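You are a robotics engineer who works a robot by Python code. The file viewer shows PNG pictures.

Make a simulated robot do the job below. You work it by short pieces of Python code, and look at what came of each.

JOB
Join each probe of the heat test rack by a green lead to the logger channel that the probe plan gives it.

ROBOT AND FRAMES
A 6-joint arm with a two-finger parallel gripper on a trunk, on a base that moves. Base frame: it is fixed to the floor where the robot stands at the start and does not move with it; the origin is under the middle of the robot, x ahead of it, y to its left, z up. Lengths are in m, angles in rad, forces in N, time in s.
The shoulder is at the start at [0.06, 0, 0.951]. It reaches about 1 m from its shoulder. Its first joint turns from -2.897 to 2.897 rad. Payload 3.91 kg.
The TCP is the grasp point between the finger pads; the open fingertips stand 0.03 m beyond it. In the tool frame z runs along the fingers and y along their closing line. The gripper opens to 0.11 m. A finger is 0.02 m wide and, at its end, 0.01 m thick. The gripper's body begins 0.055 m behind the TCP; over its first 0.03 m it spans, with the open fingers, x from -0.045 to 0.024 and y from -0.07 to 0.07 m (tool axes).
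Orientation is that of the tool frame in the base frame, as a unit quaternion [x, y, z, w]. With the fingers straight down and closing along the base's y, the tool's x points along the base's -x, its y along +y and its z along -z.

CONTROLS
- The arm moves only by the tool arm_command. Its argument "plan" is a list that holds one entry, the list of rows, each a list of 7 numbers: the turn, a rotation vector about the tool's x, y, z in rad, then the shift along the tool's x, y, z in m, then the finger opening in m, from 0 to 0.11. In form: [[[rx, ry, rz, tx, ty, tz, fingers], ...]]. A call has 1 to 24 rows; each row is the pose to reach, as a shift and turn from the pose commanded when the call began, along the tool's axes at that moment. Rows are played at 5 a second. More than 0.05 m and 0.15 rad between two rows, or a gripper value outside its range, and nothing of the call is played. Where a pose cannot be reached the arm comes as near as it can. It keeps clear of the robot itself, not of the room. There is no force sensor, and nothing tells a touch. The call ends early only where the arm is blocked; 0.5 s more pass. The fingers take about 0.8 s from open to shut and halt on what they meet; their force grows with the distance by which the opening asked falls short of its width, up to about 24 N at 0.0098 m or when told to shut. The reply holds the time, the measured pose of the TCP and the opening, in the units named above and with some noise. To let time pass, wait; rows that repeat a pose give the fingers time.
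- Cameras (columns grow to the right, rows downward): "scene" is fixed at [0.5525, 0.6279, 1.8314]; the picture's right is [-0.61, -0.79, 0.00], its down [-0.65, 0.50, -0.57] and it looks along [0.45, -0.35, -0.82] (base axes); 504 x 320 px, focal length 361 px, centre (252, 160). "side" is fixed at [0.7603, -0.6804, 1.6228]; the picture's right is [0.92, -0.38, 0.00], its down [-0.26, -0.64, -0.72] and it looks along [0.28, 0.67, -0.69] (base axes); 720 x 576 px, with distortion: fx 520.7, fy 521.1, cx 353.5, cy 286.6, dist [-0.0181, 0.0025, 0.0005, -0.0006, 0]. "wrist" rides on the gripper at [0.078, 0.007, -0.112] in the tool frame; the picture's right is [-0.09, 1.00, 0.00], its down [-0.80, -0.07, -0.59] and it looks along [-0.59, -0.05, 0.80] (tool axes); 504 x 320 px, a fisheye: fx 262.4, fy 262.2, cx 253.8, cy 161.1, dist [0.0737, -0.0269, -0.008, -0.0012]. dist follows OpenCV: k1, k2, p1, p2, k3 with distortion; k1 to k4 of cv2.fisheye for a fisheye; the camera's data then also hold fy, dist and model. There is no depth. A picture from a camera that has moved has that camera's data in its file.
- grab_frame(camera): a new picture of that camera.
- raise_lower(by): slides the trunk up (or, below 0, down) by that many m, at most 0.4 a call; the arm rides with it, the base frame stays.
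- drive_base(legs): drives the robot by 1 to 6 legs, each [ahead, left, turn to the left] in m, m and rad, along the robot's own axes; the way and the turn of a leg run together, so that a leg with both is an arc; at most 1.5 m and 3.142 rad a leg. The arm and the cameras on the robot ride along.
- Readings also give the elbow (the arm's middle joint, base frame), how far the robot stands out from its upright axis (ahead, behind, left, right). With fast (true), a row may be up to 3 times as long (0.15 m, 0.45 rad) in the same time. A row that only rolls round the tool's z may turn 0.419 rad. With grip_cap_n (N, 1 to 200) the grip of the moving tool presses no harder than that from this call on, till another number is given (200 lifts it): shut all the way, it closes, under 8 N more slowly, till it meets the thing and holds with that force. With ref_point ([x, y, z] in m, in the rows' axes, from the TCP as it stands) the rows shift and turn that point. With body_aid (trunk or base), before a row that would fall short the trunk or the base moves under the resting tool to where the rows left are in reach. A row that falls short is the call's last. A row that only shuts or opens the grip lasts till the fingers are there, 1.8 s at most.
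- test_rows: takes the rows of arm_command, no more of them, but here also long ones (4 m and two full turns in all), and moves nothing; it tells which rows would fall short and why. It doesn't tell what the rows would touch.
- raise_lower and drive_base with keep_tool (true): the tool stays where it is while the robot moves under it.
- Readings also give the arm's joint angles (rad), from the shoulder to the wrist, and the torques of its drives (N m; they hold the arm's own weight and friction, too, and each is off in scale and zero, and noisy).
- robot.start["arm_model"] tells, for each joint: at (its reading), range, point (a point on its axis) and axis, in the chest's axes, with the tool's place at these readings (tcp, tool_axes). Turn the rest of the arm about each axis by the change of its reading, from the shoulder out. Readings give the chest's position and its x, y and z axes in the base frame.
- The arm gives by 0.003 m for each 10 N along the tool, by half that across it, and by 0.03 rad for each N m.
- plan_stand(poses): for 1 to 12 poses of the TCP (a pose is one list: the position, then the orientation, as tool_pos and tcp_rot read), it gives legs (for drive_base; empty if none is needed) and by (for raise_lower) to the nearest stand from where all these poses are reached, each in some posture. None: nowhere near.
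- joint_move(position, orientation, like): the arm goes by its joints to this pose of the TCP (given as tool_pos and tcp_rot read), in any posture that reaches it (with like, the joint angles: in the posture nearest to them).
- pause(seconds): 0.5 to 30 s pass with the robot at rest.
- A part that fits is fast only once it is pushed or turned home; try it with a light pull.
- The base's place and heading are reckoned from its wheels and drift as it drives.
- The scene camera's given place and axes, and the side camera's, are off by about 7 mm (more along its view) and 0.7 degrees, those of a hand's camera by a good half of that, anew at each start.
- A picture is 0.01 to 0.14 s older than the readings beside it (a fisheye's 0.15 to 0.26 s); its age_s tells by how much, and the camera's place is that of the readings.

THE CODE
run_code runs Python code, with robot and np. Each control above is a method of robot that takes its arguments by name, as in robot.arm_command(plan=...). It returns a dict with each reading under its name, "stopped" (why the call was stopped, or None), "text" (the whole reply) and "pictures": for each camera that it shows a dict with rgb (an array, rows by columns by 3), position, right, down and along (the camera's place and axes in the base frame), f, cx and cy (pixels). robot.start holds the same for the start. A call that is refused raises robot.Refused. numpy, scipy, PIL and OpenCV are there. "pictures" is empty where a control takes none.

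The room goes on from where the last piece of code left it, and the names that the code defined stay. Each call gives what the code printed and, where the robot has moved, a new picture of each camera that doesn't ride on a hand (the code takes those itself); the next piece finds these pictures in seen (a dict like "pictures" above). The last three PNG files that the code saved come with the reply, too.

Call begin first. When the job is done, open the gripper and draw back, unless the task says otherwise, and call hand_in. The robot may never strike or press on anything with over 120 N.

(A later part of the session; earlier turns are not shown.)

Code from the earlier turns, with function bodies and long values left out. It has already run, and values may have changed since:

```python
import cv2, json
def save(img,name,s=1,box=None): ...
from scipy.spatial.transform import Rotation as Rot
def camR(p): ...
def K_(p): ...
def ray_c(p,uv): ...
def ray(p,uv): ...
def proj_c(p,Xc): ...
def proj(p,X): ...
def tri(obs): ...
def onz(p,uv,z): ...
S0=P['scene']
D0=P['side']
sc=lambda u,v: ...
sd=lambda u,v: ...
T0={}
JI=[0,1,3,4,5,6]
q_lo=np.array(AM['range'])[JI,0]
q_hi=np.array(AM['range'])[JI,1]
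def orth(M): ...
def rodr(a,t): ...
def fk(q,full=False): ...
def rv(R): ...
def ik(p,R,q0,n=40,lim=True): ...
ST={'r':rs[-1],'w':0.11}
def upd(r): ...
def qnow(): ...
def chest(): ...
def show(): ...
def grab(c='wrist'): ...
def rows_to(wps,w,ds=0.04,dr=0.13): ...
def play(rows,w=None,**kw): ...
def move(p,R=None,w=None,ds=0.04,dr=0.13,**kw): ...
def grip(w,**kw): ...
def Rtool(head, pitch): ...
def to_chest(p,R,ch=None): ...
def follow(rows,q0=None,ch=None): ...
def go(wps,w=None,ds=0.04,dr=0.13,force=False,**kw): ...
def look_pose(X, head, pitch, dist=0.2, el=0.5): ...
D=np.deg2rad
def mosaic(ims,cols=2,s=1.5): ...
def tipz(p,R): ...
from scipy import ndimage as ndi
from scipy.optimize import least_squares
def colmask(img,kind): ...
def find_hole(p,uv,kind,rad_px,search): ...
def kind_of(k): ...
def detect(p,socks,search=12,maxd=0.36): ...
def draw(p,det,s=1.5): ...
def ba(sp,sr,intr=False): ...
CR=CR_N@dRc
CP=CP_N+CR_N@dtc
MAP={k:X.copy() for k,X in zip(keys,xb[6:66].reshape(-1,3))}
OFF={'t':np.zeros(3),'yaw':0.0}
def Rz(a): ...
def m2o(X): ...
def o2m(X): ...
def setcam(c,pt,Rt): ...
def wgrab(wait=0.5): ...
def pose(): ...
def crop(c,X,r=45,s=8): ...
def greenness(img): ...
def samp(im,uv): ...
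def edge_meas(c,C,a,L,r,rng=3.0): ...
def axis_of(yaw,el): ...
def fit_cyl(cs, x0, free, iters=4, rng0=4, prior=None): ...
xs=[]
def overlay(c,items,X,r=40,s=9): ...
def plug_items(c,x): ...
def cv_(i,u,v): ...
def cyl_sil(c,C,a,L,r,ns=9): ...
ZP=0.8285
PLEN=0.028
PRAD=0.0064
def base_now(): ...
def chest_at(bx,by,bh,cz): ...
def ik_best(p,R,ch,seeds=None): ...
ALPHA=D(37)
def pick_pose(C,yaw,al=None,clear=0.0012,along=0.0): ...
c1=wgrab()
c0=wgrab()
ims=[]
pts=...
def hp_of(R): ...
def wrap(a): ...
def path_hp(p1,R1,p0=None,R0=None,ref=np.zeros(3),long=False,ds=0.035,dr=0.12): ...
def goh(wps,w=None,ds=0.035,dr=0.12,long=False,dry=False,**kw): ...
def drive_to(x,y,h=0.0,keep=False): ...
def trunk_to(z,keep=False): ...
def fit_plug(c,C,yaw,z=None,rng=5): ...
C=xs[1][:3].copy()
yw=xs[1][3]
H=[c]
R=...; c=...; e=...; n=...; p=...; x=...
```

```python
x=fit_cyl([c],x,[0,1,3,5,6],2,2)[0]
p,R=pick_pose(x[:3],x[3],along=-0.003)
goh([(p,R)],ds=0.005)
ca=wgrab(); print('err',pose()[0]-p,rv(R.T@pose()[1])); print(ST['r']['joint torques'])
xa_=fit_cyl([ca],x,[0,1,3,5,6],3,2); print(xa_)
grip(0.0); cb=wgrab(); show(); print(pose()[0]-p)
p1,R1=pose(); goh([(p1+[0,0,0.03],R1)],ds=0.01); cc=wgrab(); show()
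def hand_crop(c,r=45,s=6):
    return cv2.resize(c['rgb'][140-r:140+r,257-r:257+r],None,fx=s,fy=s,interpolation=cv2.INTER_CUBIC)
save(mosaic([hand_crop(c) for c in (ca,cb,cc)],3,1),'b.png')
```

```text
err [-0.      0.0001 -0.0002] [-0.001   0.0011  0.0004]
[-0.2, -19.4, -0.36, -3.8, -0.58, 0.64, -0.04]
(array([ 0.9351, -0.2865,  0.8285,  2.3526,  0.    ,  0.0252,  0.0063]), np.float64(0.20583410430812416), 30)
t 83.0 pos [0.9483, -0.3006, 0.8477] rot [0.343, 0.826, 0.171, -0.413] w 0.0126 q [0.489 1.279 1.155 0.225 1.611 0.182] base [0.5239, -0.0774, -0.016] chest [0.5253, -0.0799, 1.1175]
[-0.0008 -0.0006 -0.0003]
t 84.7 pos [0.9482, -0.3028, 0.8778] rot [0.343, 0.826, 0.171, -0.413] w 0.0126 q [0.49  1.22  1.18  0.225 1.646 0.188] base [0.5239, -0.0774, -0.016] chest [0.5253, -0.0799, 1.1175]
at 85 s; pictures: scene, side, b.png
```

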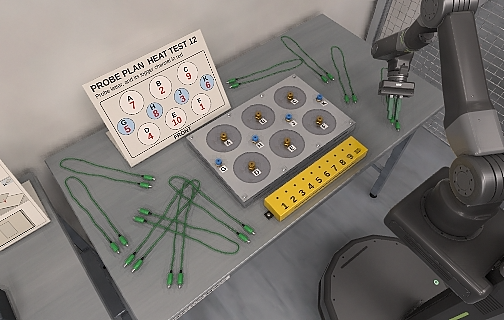

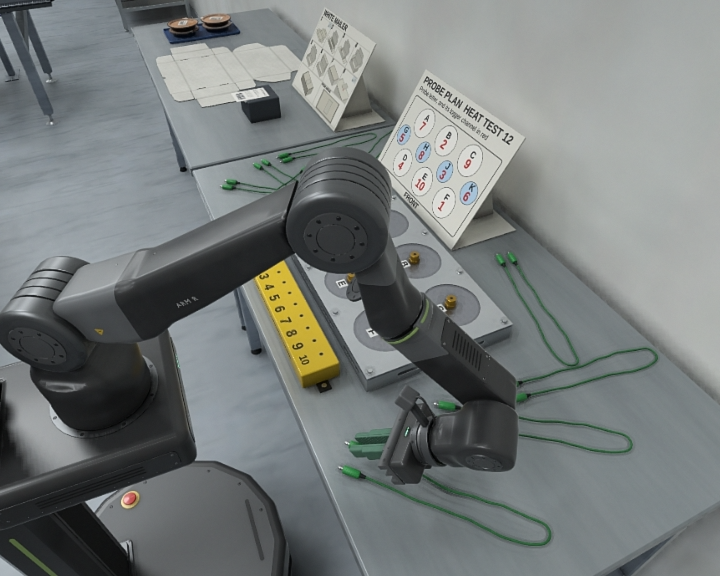

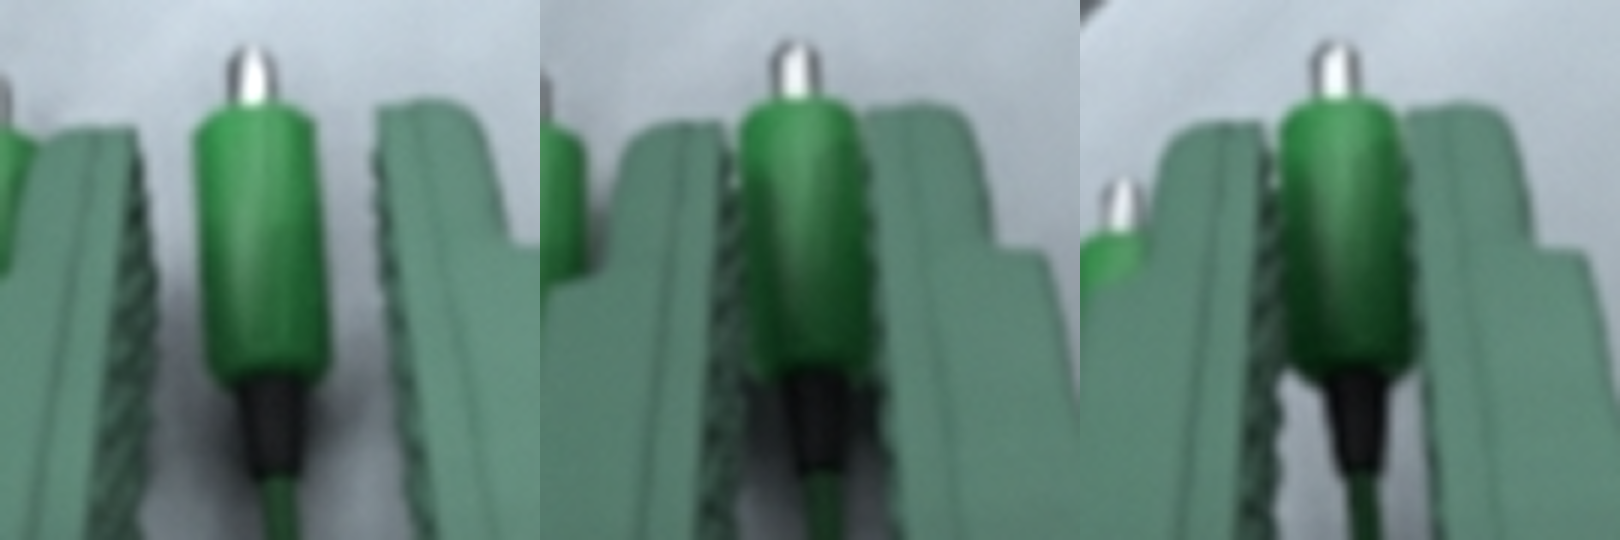

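```python
def toolcam(c):
    d=dict(c); d['position']=CP.copy(); d['right'],d['down'],d['along']=CR.T; return d
def measure_hand(c,Ct,at):
    # refine plug centre in the tool frame along its axis and sideways; depth is kept
    tc=toolcam(c); Ct=Ct.copy(); ey=np.array([0,1.,0])
    for it in range(4):
        m,n,ok,T=edge_meas(tc,Ct,at,PLEN,PRAD,5 if it<2 else 2)
        P_,T,_=cyl_sil(tc,Ct,at,PLEN,PRAD); uv=proj(tc,P_); e=((m-uv)*n).sum(1)
        Js=((proj(tc,P_+1e-3*at)-uv)*n).sum(1); sel=(T==2)&ok
        if sel.sum()>1: Ct+=at*1e-3*np.median(e[sel]/Js[sel])
    # pin: symmetry centre of the cross profile
    lum=c['rgb'].astype(np.float32).mean(2); ys=np.arange(-0.0055,0.00551,0.0001)
    prof=np.mean([samp(lum,proj(tc,Ct+at*(PLEN/2+t)+ys[:,None]*ey)) for t in (0.0035,0.0045,0.0055)],0)
    # body: green edges near the front
    g=greenness(c['rgb']); yb=np.arange(-0.010,0.0101,0.0001)
    pg=np.mean([samp(g,proj(tc,Ct+at*t+yb[:,None]*ey)) for t in (0.009,0.010,0.011)],0); dg=np.gradient(ndi.gaussian_filter1d(pg,3))
    l=yb[np.argmax(dg*((yb<-0.004)&(yb>-0.009)))]; r_=yb[np.argmin(dg*((yb>0.004)&(yb<0.009)))]
    return Ct,(l+r_)/2,r_-l,prof
pb,Rb=cb['tool']; zs=[ca['tool'][0][2],cb['tool'][0][2]]; pb=pb.copy(); pb[2]=np.mean(zs)
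Ct=Rb.T@(xa_[0][:3]-pb); at=Rb.T@axis_of(xa_[0][3],0); at[1]=0; at/=np.linalg.norm(at); print(Ct,at,np.degrees(np.arctan2(at[0],at[2])))
for c in (ca,cb,cc):
    C2,yb,wd,prof=measure_hand(c,Ct,at); print(C2,yb,wd,np.round(prof[::5]))
C2[1]+=yb; HAND={'C':C2,'a':at}
def tip_t(): return HAND['C']+HAND['a']*(PLEN/2+0.010)
def ins_pose(X,head,gap):
    al=np.arctan2(HAND['a'][0],HAND['a'][2]); R=Rtool(head,al); return np.array(X)+[0,0,gap]-R@tip_t(),R
for cz in (0.85,0.9,0.95):
    print(cz,ik_best(*ins_pose(MAP['C'],0,0.01),chest_at(0.524,-0.08,0,cz)))
p1,R1=pose()
goh([(p1+[0,0,0.08],R1),(np.array([1.03,-0.22,1.01]),Rtool(D(-20),0))])
trunk_to(0.90,keep=True); show()
save(wgrab()['rgb'],'a.png',2)
```

```text
[-0.0049  0.0012  0.0278] [0.5989 0.     0.8008] 36.78954706504718
[-0.0058  0.0012  0.0267] -0.0011500000000000538 0.012499999999999924 [189. 186. 181. 164. 134. 128. 150. 195. 228. 239. 235. 219. 172. 144. 143. 162. 180. 186. 188. 189. 191. 192. 194.]
[-0.0053  0.0012  0.0273] -0.0007000000000000565 0.012599999999999924 [175. 174. 172. 166. 150. 134. 131. 161. 197. 218. 223. 214. 182. 147. 128. 133. 157. 170. 176. 176. 176. 177. 177.]
[-0.0053  0.0012  0.0273] -0.0006500000000000568 0.012499999999999924 [194. 192. 190. 183. 165. 147. 141. 169. 205. 225. 230. 221. 188. 154. 139. 149. 175. 190. 197. 199. 199. 200. 200.]
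0.85 (array([-0.1532,  0.5256,  1.3639, -0.157 ,  0.6233,  0.251 ]), np.float64(1.2889830905612263))
0.9 (array([-0.1524,  0.5807,  1.4405, -0.1929,  0.4935,  0.2928]), np.float64(1.212370428104356))
0.95 (array([-0.1506,  0.6488,  1.5057, -0.2554,  0.3632,  0.3604]), np.float64(1.1472140403411257))
t 92.2 pos [1.0297, -0.2195, 1.0115] rot [0.174, 0.985, 0.0, 0.003] w 0.0126 q [0.15  0.375 1.342 0.002 1.415 0.187] base [0.5239, -0.0774, -0.016] chest [0.5244, -0.0785, 0.9015]
at 93 s; pictures: scene, side, a.png
```

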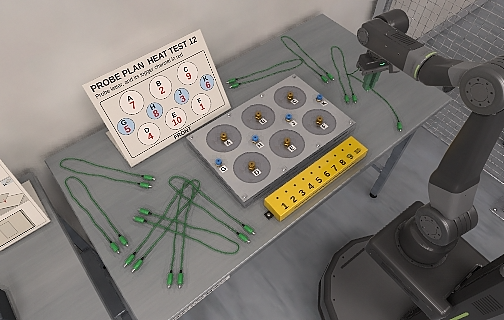

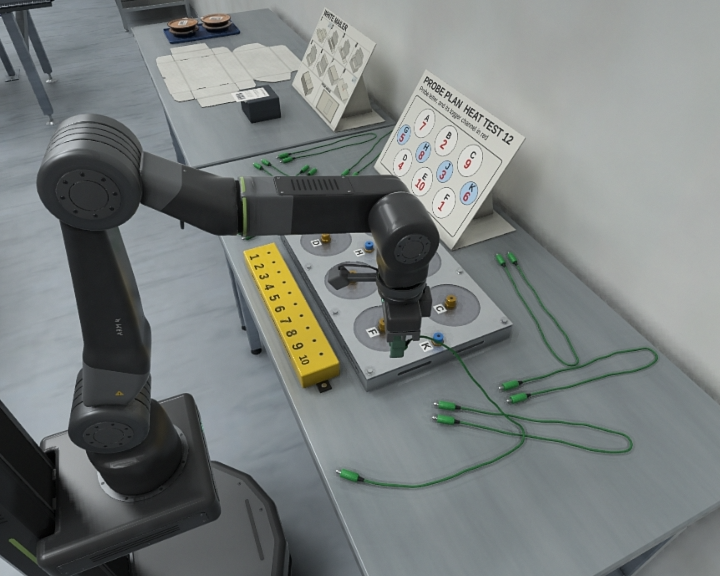

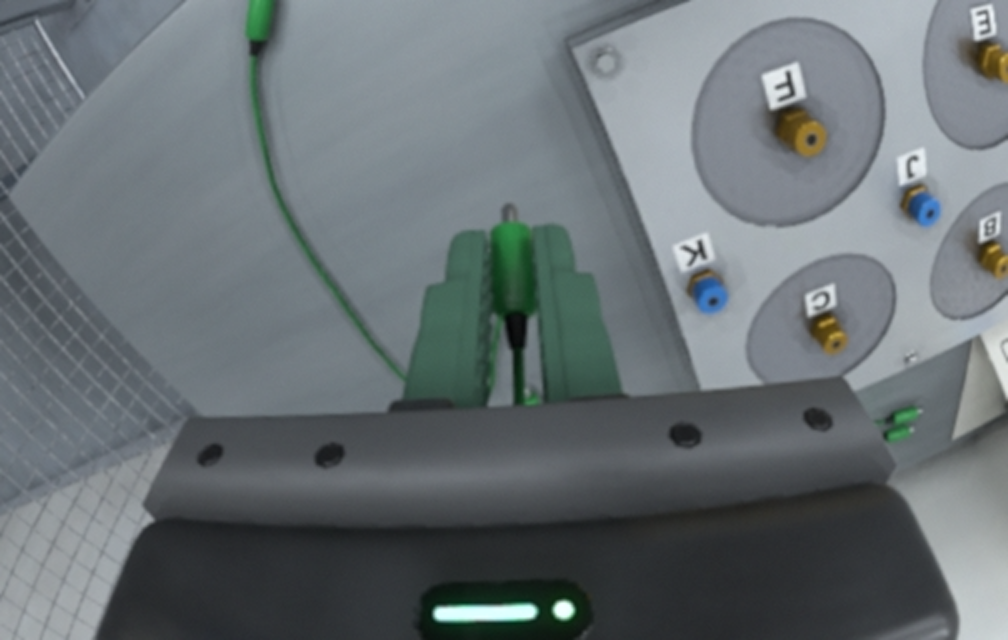

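```python
USED=set()
def localize(c,search=9,sxy=0.01,syaw=0.015,sz=0.0006,verbose=True,skip=(),update=True,maxd=0.36):
    socks={k:m2o(X) for k,X in MAP.items() if k not in USED and k not in skip}
    det=detect(c,socks,search,maxd)
    # drop what the hand hides
    ks=[k for k in det if det[k][1]>8]
    if not ks:
        print('no holes'); return None
    cen=np.mean([socks[k] for k in ks],0)
    def tf(x,X): return (X-cen)@Rot.from_rotvec(x[3:]).as_matrix().T+cen+x[:3]
    def res(x,ks): return np.r_[((proj(c,tf(x,np.array([socks[k] for k in ks])))-np.array([det[k][0] for k in ks]))/0.15).ravel(),x/np.array([sxy,sxy,sz,0.0008,0.0008,syaw])]
    for it in range(6):
        s=least_squares(res,np.zeros(6),args=(ks,),loss='cauchy' if it==0 else 'soft_l1',f_scale=10 if it==0 else 2,x_scale=1e-3)
        e=np.linalg.norm(s.fun[:-6].reshape(-1,2),axis=1)*0.15
        if e.max()>0.8 and len(ks)>1: ks.pop(int(e.argmax()))
        else: break
    x=s.x
    if verbose: print('loc',dict(zip(ks,np.round(e,2).tolist())),'d(mm,mrad)',np.round(x*1e3,2))
    out={k:tf(x,m2o(X)) for k,X in MAP.items()}
    if update:
        c0=o2m(cen); OFF['yaw']+=x[5]; newc=cen+np.array([x[0],x[1],0]); OFF['t']=newc-Rz(OFF['yaw'])@c0
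    c['det']={k:det[k] for k in ks}
    return out
c=wgrab(); S_=localize(c); print(OFF)
p,R=ins_pose(S_['C'],0,0.035)
goh([(p+[0,0,0.05],R),(p,R)]); c=wgrab(); S_=localize(c,5,0.002,0.003); show()
print(measure_hand(c,HAND['C'],HAND['a'])[:3])
save(draw(c,c['det'],2),'a.png')
```

```text
loc {'F': 0.06, 'K': 0.07} d(mm,mrad) [ 1.8  -3.38 -0.4   0.04  0.04 -2.22]
{'t': array([ 0.002 , -0.0009,  0.    ]), 'yaw': np.float64(-0.0022171765856205867)}
loc {'B': 0.03, 'C': 0.02} d(mm,mrad) [-0.88  1.61 -0.09 -0.09 -0.    1.11]
t 96.0 pos [1.2148, -0.0694, 0.9558] rot [0.0, 0.949, 0.0, 0.315] w 0.0126 q [-0.161  0.555  1.396 -0.164  0.56   0.258] base [0.5239, -0.0774, -0.016] chest [0.5247, -0.0781, 0.9015]
(array([-0.0058,  0.0005,  0.0267]), np.float64(0.00034999999999993717), np.float64(0.011899999999999928))
at 96 s; pictures: scene, side, a.png
```

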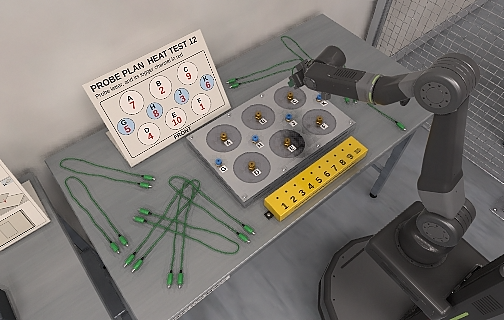

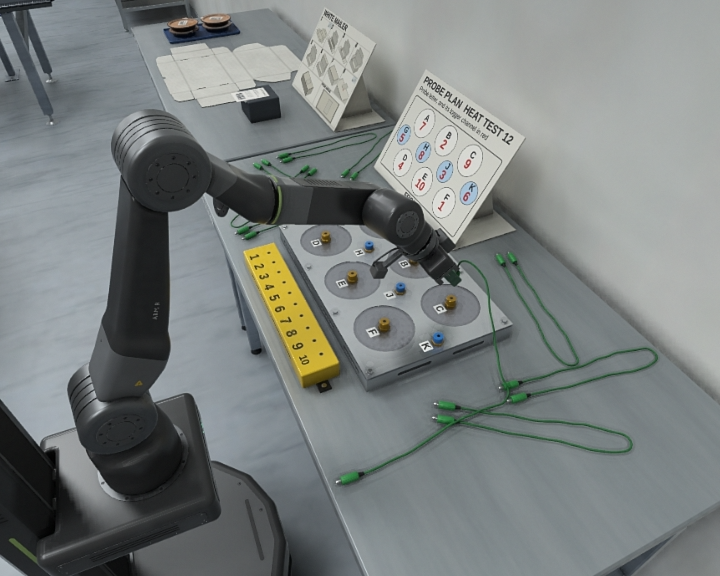

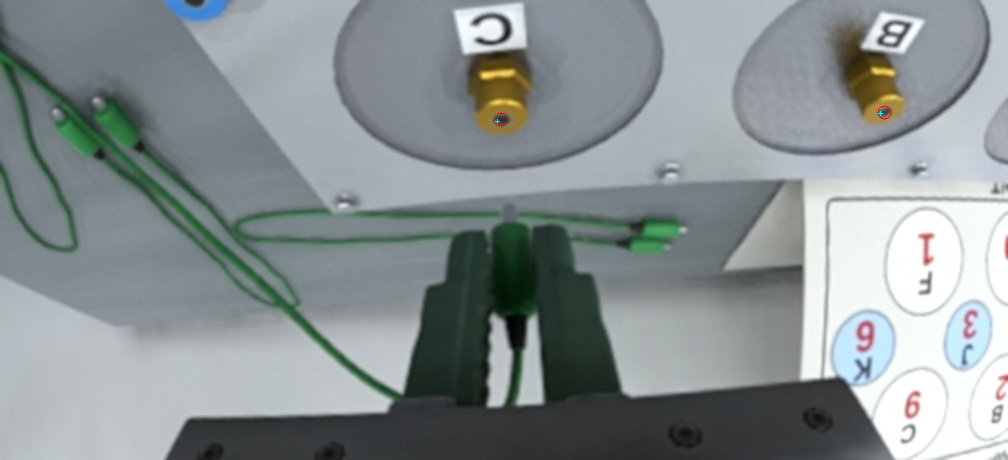

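```python
def ins_view(c,X=None,r=42,s=8,cy=122,marks=True):
    x0,y0=257-r,cy-r
    im=cv2.resize(c['rgb'][y0:y0+2*r,x0:x0+2*r],None,fx=s,fy=s,interpolation=cv2.INTER_CUBIC)
    im=(255*(im/255.)**0.7).astype(np.uint8); tc=toolcam(c)
    def mk(uvs,col):
        for uv in uvs: cv2.circle(im,(int(round((uv[0]-x0+.5)*s-.5)),int(round((uv[1]-y0+.5)*s-.5))),2,col,-1)
    if marks:
        C,a=HAND['C'],HAND['a']; ey=np.array([0,1.,0])
        mk(proj(tc,cyl_sil(tc,C,a,PLEN,PRAD)[0]),(255,0,0))
        mk(proj(tc,[tip_t(),tip_t()-a*0.004+ey*0.0025,tip_t()-a*0.004-ey*0.0025,C-a*(PLEN/2+0.0105)]),(255,255,0))
        if X is not None:
            mk(proj(c,[X]),(0,255,255)); pt,Rt=c['tool']; tp=pt+Rt@tip_t(); mk(proj(c,[[tp[0],tp[1],X[2]]]),(255,0,255))
    return im
def side_view(X,r=30,s=11,c=None):
    c=c or grab('side'); return crop(c,X,r,s)[0]
def tip_err(c,X):
    pt,Rt=c['tool']; return pt+Rt@tip_t()-X
p,R=ins_pose(S_['C'],0,0.015); goh([(p,R)],ds=0.01); c=wgrab(); S_=localize(c,4,0.002,0.002); print(tip_err(c,S_['C'])*1e3); i1=ins_view(c,S_['C'])
p,R=ins_pose(S_['C'],0,0.007); goh([(p,R)],ds=0.005); c=wgrab(); S_=localize(c,4,0.002,0.002); print(tip_err(c,S_['C'])*1e3); i2=ins_view(c,S_['C'])
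save(np.hstack([i1,i2]),'a.png'); save(side_view(T0['C']+[0,0,0.02]),'b.png')
```

```text
loc {'C': 0.07, 'K': 0.05} d(mm,mrad) [ 1.3   0.8   0.19  0.17 -0.16 -1.22]
[-0.7203 -0.6941 15.5613]
loc {'C': 0.02, 'K': 0.01} d(mm,mrad) [-0.85 -0.07 -0.55 -0.02  0.02 -0.1 ]
[-0.7637  0.0349  7.596 ]
at 99 s; pictures: scene, side, a.png, b.png
```

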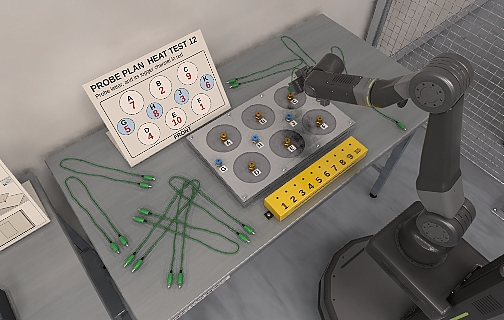

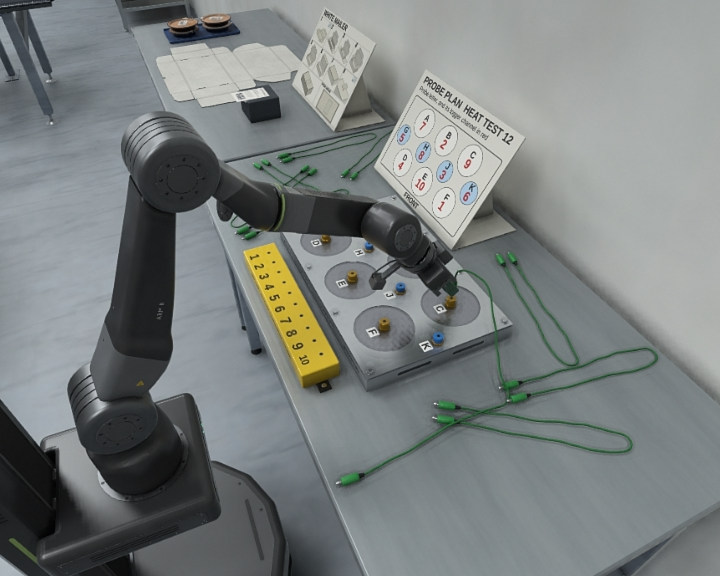

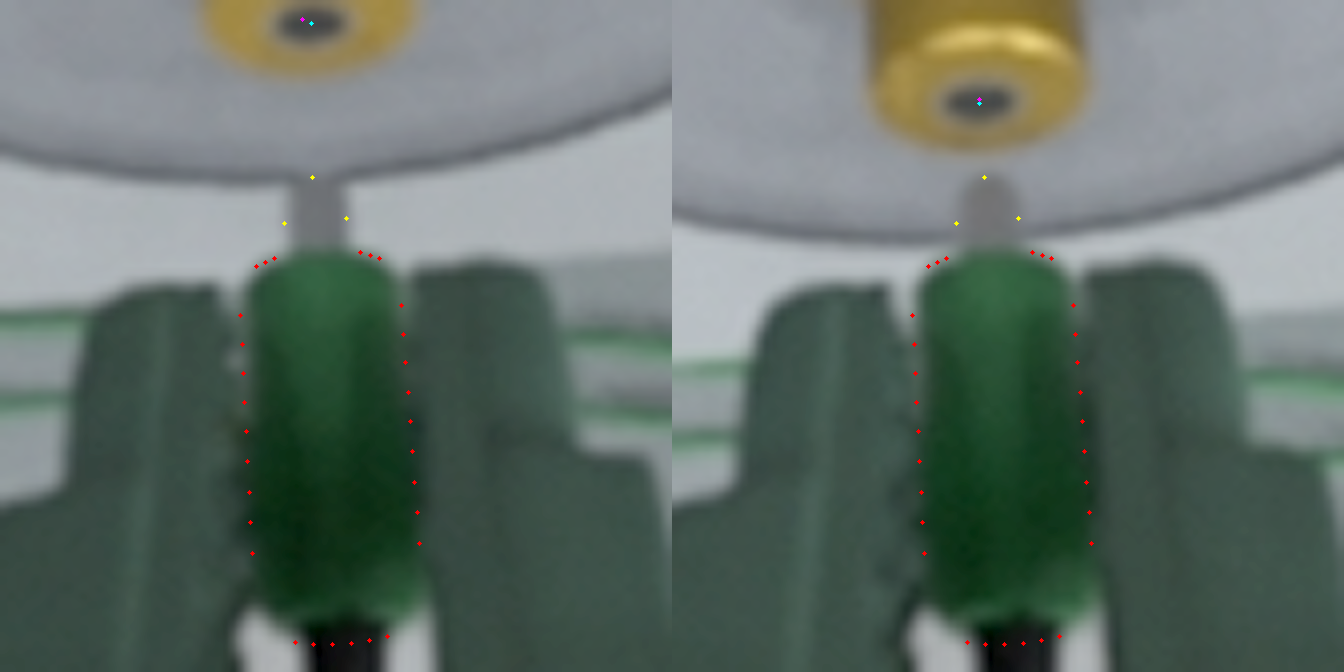

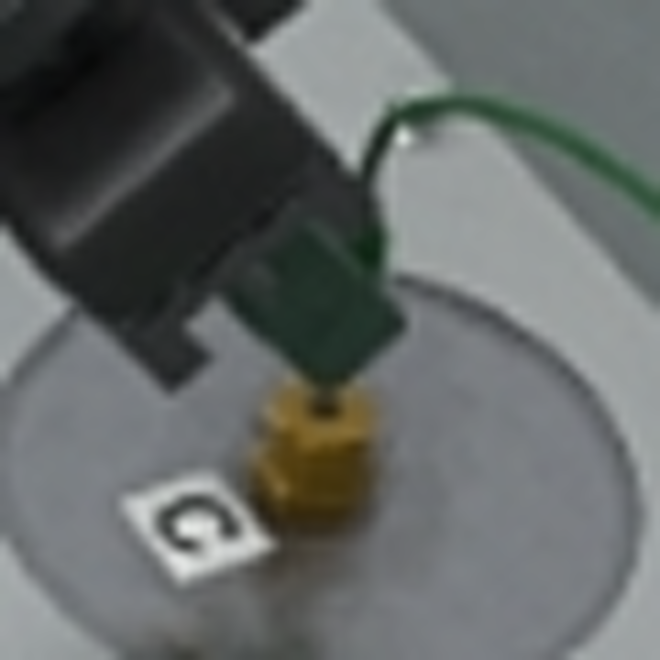

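```python
HAND['C'][1]+=0.0003
def tq(n=1):
    t=[np.array(ST['r']['joint torques'])[JI]]
    for i in range(n-1): t.append(np.array(upd(robot.pause(seconds=0.5))['joint torques'])[JI])
    return np.mean(t,0)
def shift(dw,ds=0.002,w=None,**kw):
    p,R=pose(); dw=np.array(dw,float); n=max(1,int(np.ceil(np.linalg.norm(dw)/ds)))
    return play([(p+dw*i/n,R) for i in range(1,n+1)],w,**kw)
e=tip_err(c,S_['C']); shift([-e[0],-e[1],0.003-e[2]])
c=wgrab(); S_=localize(c,4,0.002,0.002); e=tip_err(c,S_['C']); print(e*1e3,tq(2)); ims=[ins_view(c,S_['C'],s=6)]
shift([-e[0],-e[1],-0.001-e[2]])
c=wgrab(); S2=localize(c,4,0.002,0.002,skip='C',update=False); print(tip_err(c,S_['C'])*1e3,tip_err(c,S2['C'])*1e3 if S2 else None,tq(2)); ims.append(ins_view(c,S_['C'],s=6))
shift([0,0,-0.003])
c=wgrab(); S2=localize(c,4,0.002,0.002,skip='C',update=False); print(tip_err(c,S_['C'])*1e3,tip_err(c,S2['C'])*1e3 if S2 else None,tq(2)); ims.append(ins_view(c,S_['C'],s=6))
save(np.hstack(ims),'a.png')
```

```text
loc {'C': 0.28, 'J': 0.12, 'K': 0.16} d(mm,mrad) [ 0.15 -0.29 -0.71  0.12 -0.3  -0.64]
[ 0.5674 -0.2209  3.2011] [ -0.04  -13.995  -8.89   -1.275  -0.59   -0.025]
loc {'J': 0.02, 'K': 0.03} d(mm,mrad) [ 0.28 -0.66  0.33 -0.17 -0.    1.15]
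[ 0.6591 -0.7824  0.968 ] [ 0.3781 -0.2058 -0.0474] [ -0.265 -14.215  -8.965  -1.27   -0.62   -0.06 ]
loc {'J': 0.02, 'K': 0.02} d(mm,mrad) [-0.48 -0.78 -0.24 -0.12 -0.    0.77]
[-0.5582 -0.9081 -2.1818] [-0.0772 -0.1836 -2.636 ] [  0.83  -12.525  -7.365  -1.12   -0.24   -0.09 ]
at 105 s; pictures: scene, side, a.png
```

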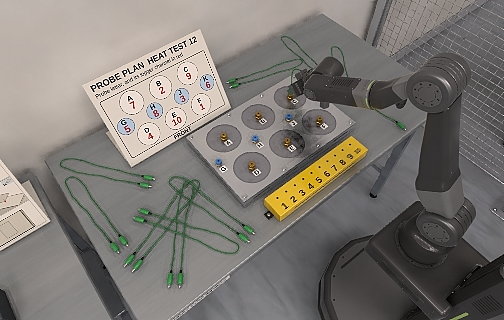

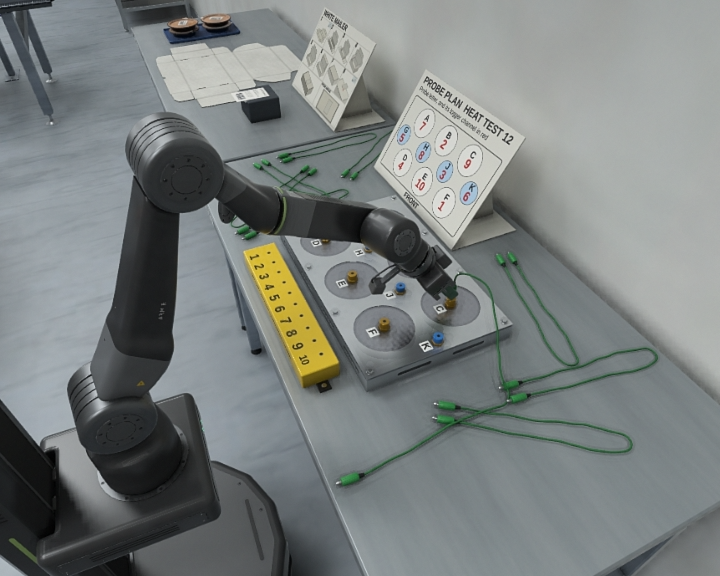

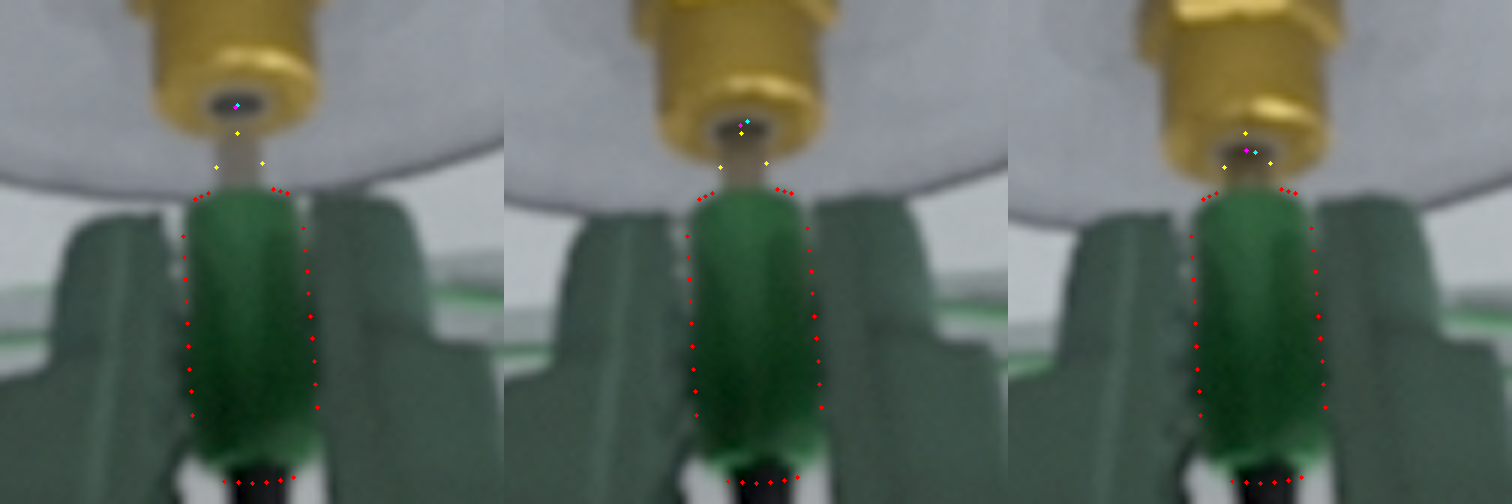

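```python
tau0=np.array([-0.15,-14.1,-8.93,-1.27,-0.605,-0.04])
def force(tau0,n=2,pt=None):
    x,Rx,ps,ax=fk(qnow(),True); x=x+Rx@(tip_t() if pt is None else pt); J=np.cross(ax,x-ps); sd=np.array([0.35,0.45,0.3,0.08,0.06,0.05])
    dt=tq(n)-tau0; return -chest()[1]@np.linalg.lstsq(J/sd[:,None],dt/sd,rcond=None)[0]
print(force(tau0)); ims=[]
for i in range(3):
    shift([0,0,-0.003])
    c=wgrab(); S2=localize(c,4,0.002,0.002,skip='C',update=False,verbose=False); F=force(tau0); print(tip_err(c,S2['C'])*1e3 if S2 else None,'F',F,ST['r']['width']); ims.append(ins_view(c,S2['C'],s=6))
    if F[2]>14: break
save(np.hstack(ims),'a.png')
```

```text
[-0.5298  1.0919  2.9745]
[-0.0656 -0.1715 -4.0823] F [-0.5555  0.9974  4.8742] 0.0126
[-0.0548 -0.1585 -5.316 ] F [-0.6735  0.3107  7.7889] 0.0126
[-0.0235 -0.1529 -8.8617] F [-0.4639  0.6887  7.2815] 0.0126
at 111 s; pictures: scene, side, a.png
```

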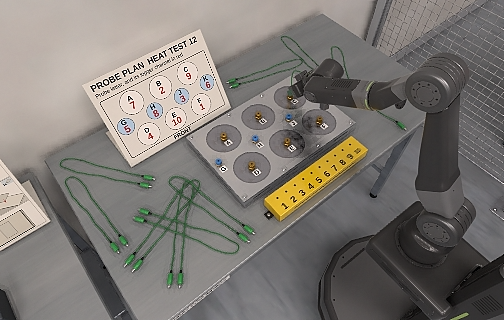

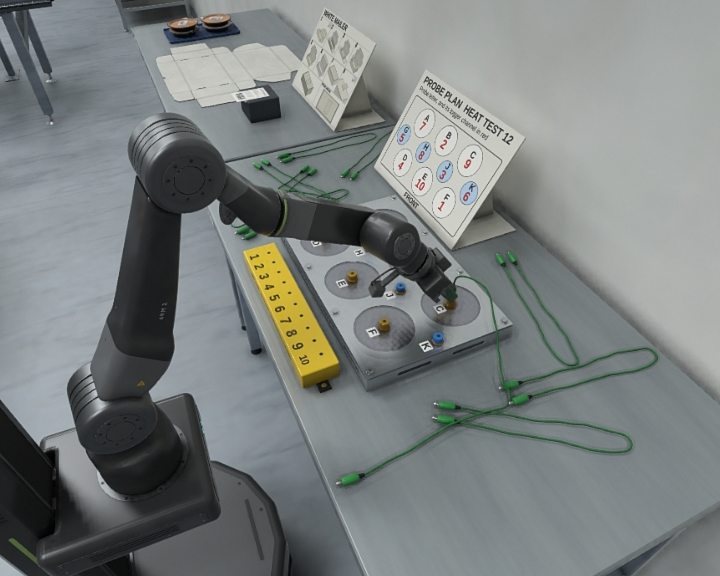

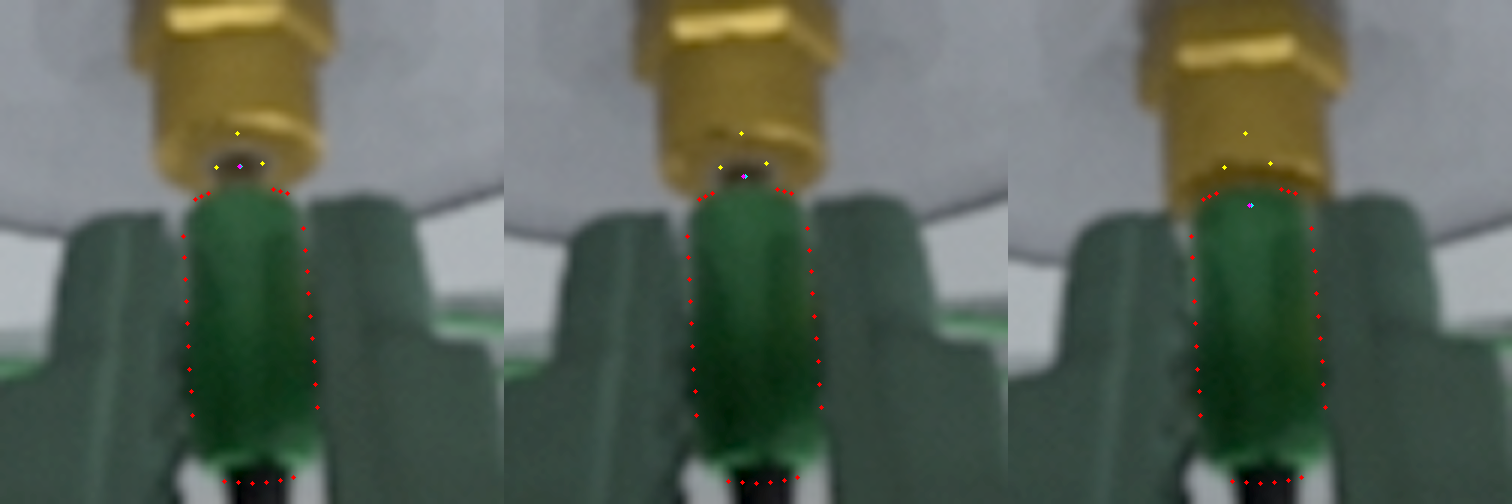

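```python
ims=[]
for i in range(4):
    shift([0,0,-0.002])
    c=wgrab(); S2=localize(c,4,0.002,0.002,skip='C',update=False,verbose=False); F=force(tau0); print(tip_err(c,S2['C'])*1e3 if S2 else None,'F',F,ST['r']['width']); ims.append(ins_view(c,S2['C'],s=6))
    if F[2]>15: break
save(np.hstack(ims[-3:]),'a.png')
```

```text
[-0.0102 -0.1299 -9.906 ] F [-0.3197  0.5731  7.4706] 0.0126
[  0.0246  -0.1616 -10.0505] F [-0.29    0.0208 10.5824] 0.0126
[ 0.1516 -0.1735 -9.9814] F [-0.3451 -0.6674 13.5618] 0.0126
[ 0.3949 -0.1437 -9.9311] F [ 0.387  -1.4954 16.3631] 0.0126
at 116 s; pictures: scene, side, a.png
```

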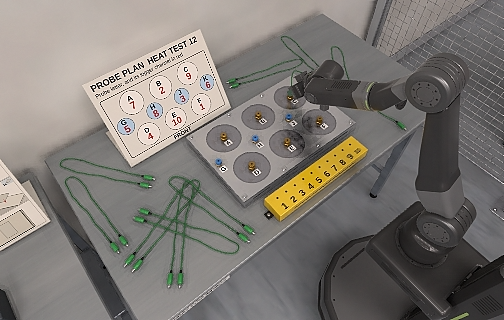

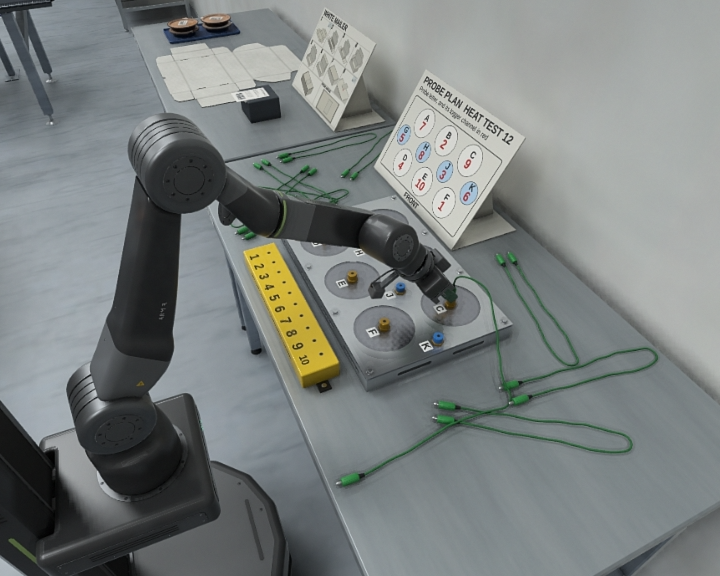

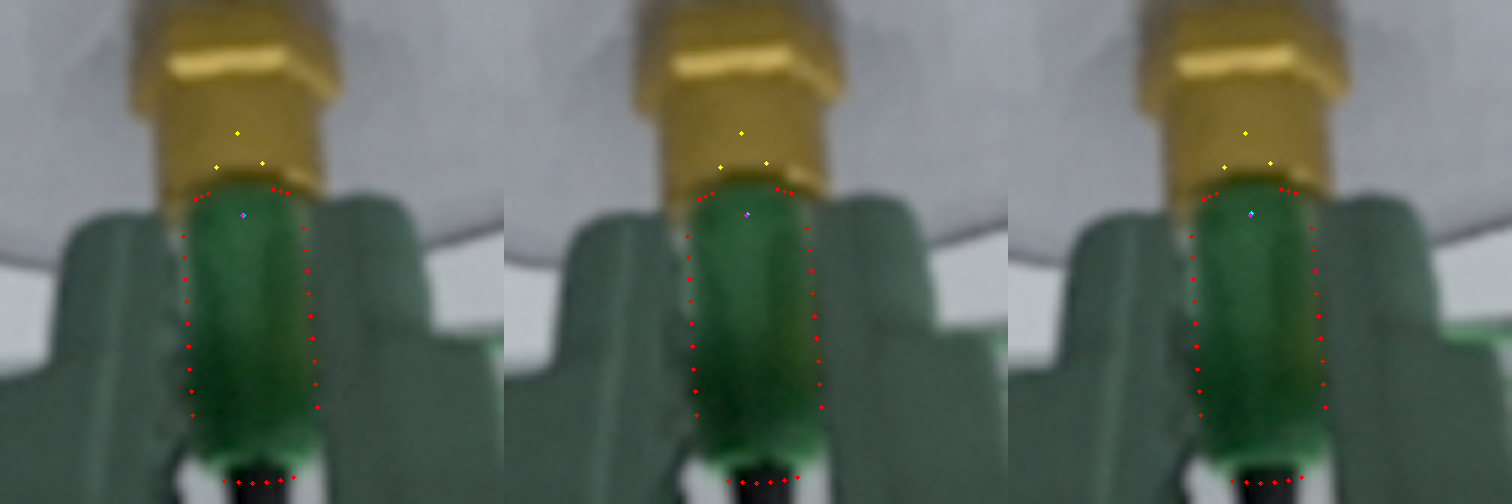

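```python
def probe_state(k):
    c=wgrab(); S2=localize(c,4,0.002,0.002,skip=(k,),update=False,verbose=False); F=force(tau0); e=tip_err(c,S2[k]) if S2 else None
    print(' tip',None if e is None else np.round(e*1e3,2),'F',np.round(F,1)); return c,S2,e,F
shift([0,0,0.009]); probe_state('C')
shift([0,0,0.002]); probe_state('C')
shift([0,0,0.0015]); probe_state('C')
shift([0,0,-0.009]); probe_state('C')
shift([0,0,0.006]); probe_state('C')
grip(0.024); c1=wgrab()
p,R=pose(); goh([(p-R[:,2]*0.03,R),(p-R[:,2]*0.06+[0,0,0.02],R)],ds=0.015); c2=wgrab(); USED.add('C')
save(np.hstack([ins_view(c1,marks=False,s=6),crop(c2,m2o(MAP['C'])+[0,0,0.015],42,6)[0]]),'a.png')
```

```text
tip [  0.29  -0.15 -10.12] F [-0.7  1.5  4.5]
 tip [ 0.25 -0.12 -9.9 ] F [-0.9  2.4 -0.3]
 tip [ 0.26 -0.14 -9.85] F [ 0.5  1.3 -3.5]
 tip [ 0.34 -0.11 -9.96] F [-1.5 -1.5  9.8]
 tip [ 0.31 -0.14 -9.94] F [-1.   1.4  2.5]
at 129 s; pictures: scene, side, a.png
```

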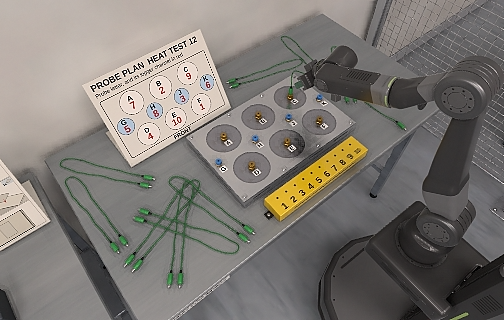

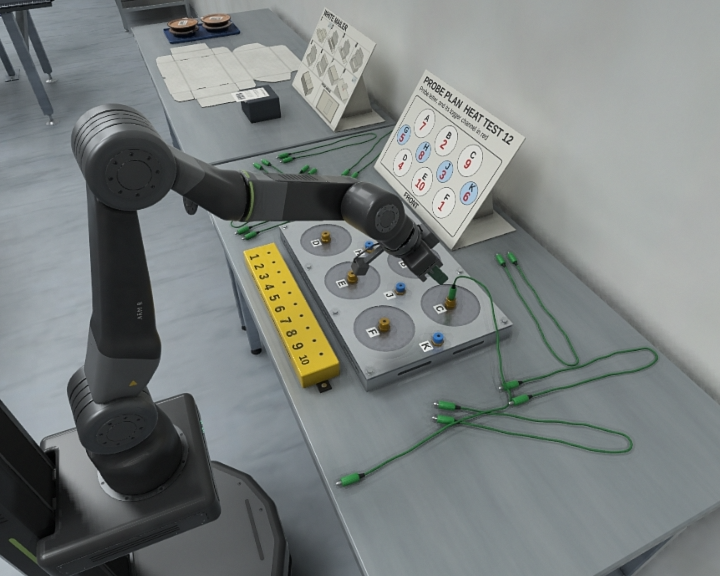

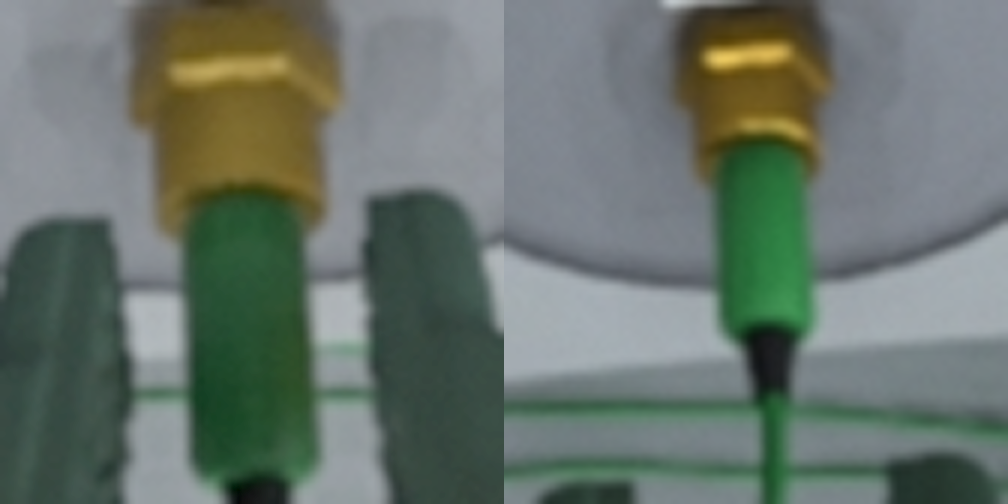

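```python
p,R=pose(); goh([(p+[-0.02,0,0.08],R),(np.array([1.0,-0.12,1.06]),Rtool(0,0))])
FIX={}
for nm,c0,idx,f_ in (('scene',S0,0,sc),('side',D0,1,sd)):
    ks=[k for k in pts if k in MAP]; X3=np.array([MAP[k] for k in ks]); uv=np.array([f_(*pts[k][idx]) for k in ks])
    def mk(x):
        d=dict(c0); Rw=Rot.from_rotvec(x[:3]).as_matrix()@camR(c0); d['right'],d['down'],d['along']=Rw.T; d['position']=c0['position']+x[3:]; return d
    s=least_squares(lambda x:np.r_[((proj(mk(x),X3)-uv)/0.3).ravel(),x[:3]/0.012,x[3:]/0.008],np.zeros(6)); print(nm,s.x,np.abs(s.fun[:-6]).mean()*0.3)
    FIX[nm]={k:v for k,v in mk(s.x).items() if k!='rgb'}
def fgrab(nm):
    d=dict(FIX[nm]); d['rgb']=robot.grab_frame(camera=nm)['pictures'][nm]['rgb']; return d
def ortho(c,xr,yr,res=0.001,z=None):
    z=ZP if z is None else z
    xs_=np.arange(xr[1],xr[0],-res); ys_=np.arange(yr[1],yr[0],-res); Y,X_=np.meshgrid(ys_,xs_)
    P3=np.c_[X_.ravel(),Y.ravel(),np.full(X_.size,z)]; Pc=(P3-c['position'])@camR(c)
    if c.get('model')=='fisheye': uv=proj_c(c,Pc)
    else:
        n=Pc[:,:2]/Pc[:,2:]; r2=(n**2).sum(1)[:,None]
        if c.get('model'): n=n*(1+c['dist'][0]*r2+c['dist'][1]*r2**2)
        uv=n*[c['f'],c.get('fy',c['f'])]+[c['cx'],c['cy']]
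    uv=uv.reshape(*X_.shape,2).astype(np.float32)
    im=cv2.remap(c['rgb'],uv[...,0],uv[...,1],cv2.INTER_CUBIC)
    return im,xs_,ys_
def find_plugs(c,xr,yr,res=0.001,thr=0.13):
    im,xs_,ys_=ortho(c,xr,yr,res); f=im.astype(np.float32); g=(f[...,1]-(f[...,0]+f[...,2])/2)/(f.sum(2)/3+40)
    m=(g>thr*2.2).astype(np.uint8); k=int(round(0.009/res))|1
    m=cv2.morphologyEx(m,cv2.MORPH_OPEN,cv2.getStructuringElement(cv2.MORPH_ELLIPSE,(k,k)))
    lab,n=ndi.label(m); out=[]; lum=f.mean(2)
    for i in range(1,n+1):
        r_,c_=np.nonzero(lab==i); A=len(r_)*res*res*1e6
        if not 170<A<750: continue
        Pw=np.c_[xs_[r_],ys_[c_]]; mu=Pw.mean(0); w_,v=np.linalg.eigh(np.cov(Pw.T)); a=v[:,1]
        if w_[1]<1.5*w_[0]: continue
        def L(t): q=mu+a*t; return ndi.map_coordinates(lum,[[(xs_[0]-q[0])/res],[(ys_[0]-q[1])/res]],order=1)[0]
        if L(0.019)+L(0.021)<L(-0.019)+L(-0.021): a=-a
        out.append((np.array([mu[0],mu[1],ZP]),np.arctan2(a[1],a[0]),A))
    return out,im,xs_,ys_
def topview(c,xr=(0.82,1.6),yr=(-0.62,0.8),res=0.001,label=True):
    out,im,xs_,ys_=find_plugs(c,xr,yr,res); im=im.copy(); px=lambda X:(int((ys_[0]-X[1])/res),int((xs_[0]-X[0])/res))
    for v in np.arange(np.ceil(xr[0]*10)/10,xr[1],0.1): cv2.putText(im,f'{v:.1f}',(0,px([v,0])[1]+4),0,0.45,(255,255,0),1); cv2.line(im,(28,px([v,0])[1]),(40,px([v,0])[1]),(255,255,0),1)
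    for v in np.arange(np.ceil(yr[0]*10)/10,yr[1],0.1): cv2.putText(im,f'{v:.1f}',(px([0,v])[0]-12,im.shape[0]-14),0,0.45,(255,255,0),1); cv2.line(im,(px([0,v])[0],im.shape[0]-10),(px([0,v])[0],im.shape[0]),(255,255,0),1)
    for i,(C,yw,A) in enumerate(out):
        cv2.arrowedLine(im,px(C+axis_of(yw,0)*0.026),px(C+axis_of(yw,0)*0.045),(255,0,0),1,tipLength=0.4); cv2.putText(im,str(i),px(C+axis_of(yw,0)*0.058),0,0.5,(255,0,0),1)
        if label: print(i,C[:2],round(np.degrees(yw)),round(A))
    return out,im
o1,im1=topview(fgrab('side')); o2,im2=topview(fgrab('scene'))
save(np.vstack([im1,im2]),'a.png')
```

```text
Traceback (most recent call last):
  File "code25", line 5, in <module>
    ks=[k for k in pts if k in MAP]; X3=np.array([MAP[k] for k in ks]); uv=np.array([f_(*pts[k][idx]) for k in ks])
                          ^^^^^^^^
TypeError: unhashable type: 'numpy.ndarray'
at 132 s; pictures: scene, side
```

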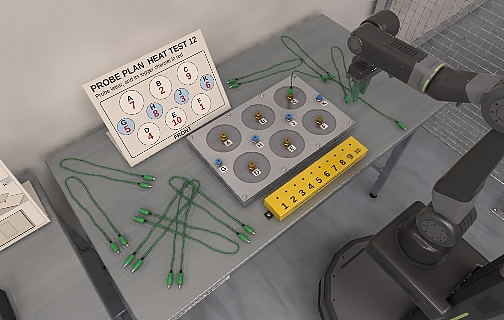

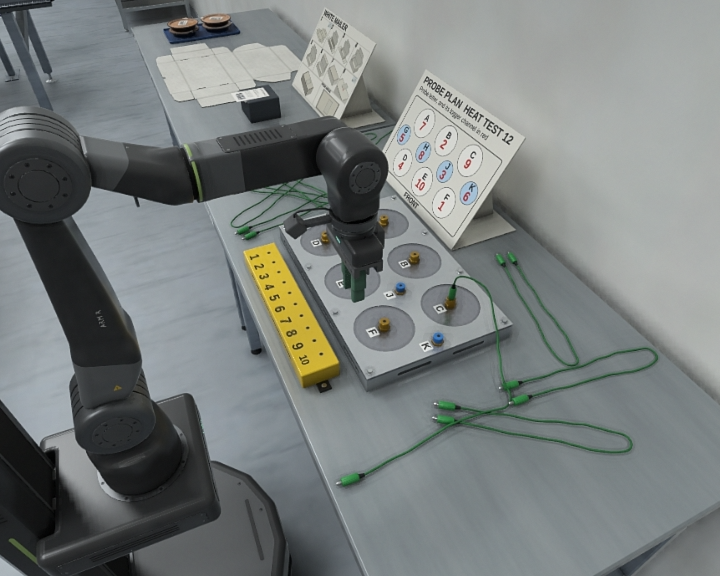

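```python
PTS0={'A':((672,403),(551,502)),'B':((775,341),(644,613)),'C':((871,282),(753,746)),'D':((756,491),(377,551)),'E':((862,420),(456,670)),'F':((959,354),(553,812)),
'G':((656,482),(428,475)),'H':((766,411),(507,580)),'J':((867,348),(602,707)),'K':((960,289),(715,858)),
'1':((833,594),(206,608)),'2':((859,574),(221,637)),'5':((934,519),(268,729)),'9':((1028,450),(343,872)),'10':((1050,433),(363,912))}
FIX={}
for nm,c0,idx,f_ in (('scene',S0,0,sc),('side',D0,1,sd)):
    ks=list(PTS0); X3=np.array([MAP[k] for k in ks]); uv=np.array([f_(*PTS0[k][idx]) for k in ks])
    def mk(x):
        d=dict(c0); Rw=Rot.from_rotvec(x[:3]).as_matrix()@camR(c0); d['right'],d['down'],d['along']=Rw.T; d['position']=c0['position']+x[3:]; return d
    s=least_squares(lambda x:np.r_[((proj(mk(x),X3)-uv)/0.3).ravel(),x[:3]/0.012,x[3:]/0.008],np.zeros(6)); print(nm,s.x,np.abs(s.fun[:-6]).mean()*0.3)
    FIX[nm]={k:v for k,v in mk(s.x).items() if k!='rgb'}
def fgrab(nm):
    d=dict(FIX[nm]); d['rgb']=robot.grab_frame(camera=nm)['pictures'][nm]['rgb']; return d
def ortho(c,xr,yr,res=0.001,z=None):
    z=ZP if z is None else z
    xs_=np.arange(xr[1],xr[0],-res); ys_=np.arange(yr[1],yr[0],-res); Y,X_=np.meshgrid(ys_,xs_)
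    P3=np.c_[X_.ravel(),Y.ravel(),np.full(X_.size,z)]; Pc=(P3-c['position'])@camR(c)
    if c.get('model')=='fisheye': uv=proj_c(c,Pc)
    else:
        n=Pc[:,:2]/Pc[:,2:]; r2=(n**2).sum(1)[:,None]
        if c.get('model'): n=n*(1+c['dist'][0]*r2+c['dist'][1]*r2**2)
        uv=n*[c['f'],c.get('fy',c['f'])]+[c['cx'],c['cy']]
    uv=uv.reshape(*X_.shape,2).astype(np.float32)
    im=cv2.remap(c['rgb'],uv[...,0],uv[...,1],cv2.INTER_CUBIC)
    return im,xs_,ys_
def find_plugs(c,xr,yr,res=0.001,thr=0.13):
    im,xs_,ys_=ortho(c,xr,yr,res); f=im.astype(np.float32); g=(f[...,1]-(f[...,0]+f[...,2])/2)/(f.sum(2)/3+40)
    m=((g>thr*2.2)&(f[...,1]>f[...,0]+15)).astype(np.uint8); k=int(round(0.009/res))|1
    m=cv2.morphologyEx(m,cv2.MORPH_OPEN,cv2.getStructuringElement(cv2.MORPH_ELLIPSE,(k,k)))
    lab,n=ndi.label(m); out=[]; lum=f.mean(2)
    for i in range(1,n+1):
        r_,c_=np.nonzero(lab==i); A=len(r_)*res*res*1e6
        if not 170<A<750: continue
        Pw=np.c_[xs_[r_],ys_[c_]]; mu=Pw.mean(0); w_,v=np.linalg.eigh(np.cov(Pw.T)); a=v[:,1]
        if w_[1]<1.5*w_[0]: continue
        def L(t): q=mu+a*t; return ndi.map_coordinates(lum,[[(xs_[0]-q[0])/res],[(ys_[0]-q[1])/res]],order=1)[0]
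        if L(0.019)+L(0.021)<L(-0.019)+L(-0.021): a=-a
        out.append((np.array([mu[0],mu[1],ZP]),np.arctan2(a[1],a[0]),A))
    return out,im,xs_,ys_
def topview(c,xr=(0.82,1.6),yr=(-0.62,0.8),res=0.001,label=True):
    out,im,xs_,ys_=find_plugs(c,xr,yr,res); im=im.copy(); px=lambda X:(int((ys_[0]-X[1])/res),int((xs_[0]-X[0])/res))
    for v in np.arange(np.ceil(xr[0]*10)/10,xr[1],0.1): cv2.putText(im,f'{v:.1f}',(0,px([v,0])[1]+4),0,0.45,(255,255,0),1); cv2.line(im,(28,px([v,0])[1]),(40,px([v,0])[1]),(255,255,0),1)
    for v in np.arange(np.ceil(yr[0]*10)/10,yr[1],0.1): cv2.putText(im,f'{v:.1f}',(px([0,v])[0]-12,im.shape[0]-14),0,0.45,(255,255,0),1); cv2.line(im,(px([0,v])[0],im.shape[0]-10),(px([0,v])[0],im.shape[0]),(255,255,0),1)
    for i,(C,yw,A) in enumerate(out):
        cv2.arrowedLine(im,px(C+axis_of(yw,0)*0.026),px(C+axis_of(yw,0)*0.045),(255,0,0),1,tipLength=0.4); cv2.putText(im,str(i),px(C+axis_of(yw,0)*0.058),0,0.5,(255,0,0),1)
        if label: print(i,C[:2],round(np.degrees(yw)),round(A))
    return out,im
o1,im1=topview(fgrab('side')); o2,im2=topview(fgrab('scene'))
save(np.vstack([im1,im2]),'a.png')
```

```text
scene [ 0.0022  0.     -0.0047  0.0089 -0.0002  0.0017] 0.133355226585411
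side [ 0.0006  0.003  -0.0115 -0.0012  0.0029  0.0046] 0.14035424733526916
0 [1.4682 0.0364] 73 436
1 [1.4394 0.0427] 71 435
2 [ 1.2757 -0.0114] -128 401
3 [ 1.2493 -0.2651] 179 449
4 [ 1.2471 -0.2983] 179 415
5 [ 1.1183 -0.2569] 147 431
6 [ 1.1026 -0.2827] 140 500
7 [0.9238 0.3656] 30 469
8 [0.9126 0.3929] -153 483
9 [ 0.9049 -0.3155] 179 399
0 [1.4686 0.0308] 85 408
1 [1.4399 0.0362] 91 424
2 [ 1.2813 -0.1152] 133 428
3 [1.2689 0.5152] -145 403
4 [ 1.2518 -0.2675] 173 405
5 [1.2511 0.5384] -145 397
6 [ 1.2464 -0.3006] -20 501
7 [1.1652 0.5837] 30 403
8 [1.1498 0.6074] 35 404
9 [1.12   0.6775] -177 344
10 [1.1172 0.7066] -173 374
11 [ 1.1203 -0.2592] 140 364
12 [1.0564 0.6869] 113 384
13 [1.0292 0.6762] 113 392
14 [0.9382 0.6253] 141 362
15 [0.9235 0.3656] -167 375
16 [0.9215 0.603 ] 145 364
17 [0.9131 0.3938] -166 371
18 [ 0.9065 -0.3166] 171 422
at 132 s; pictures: a.png
```

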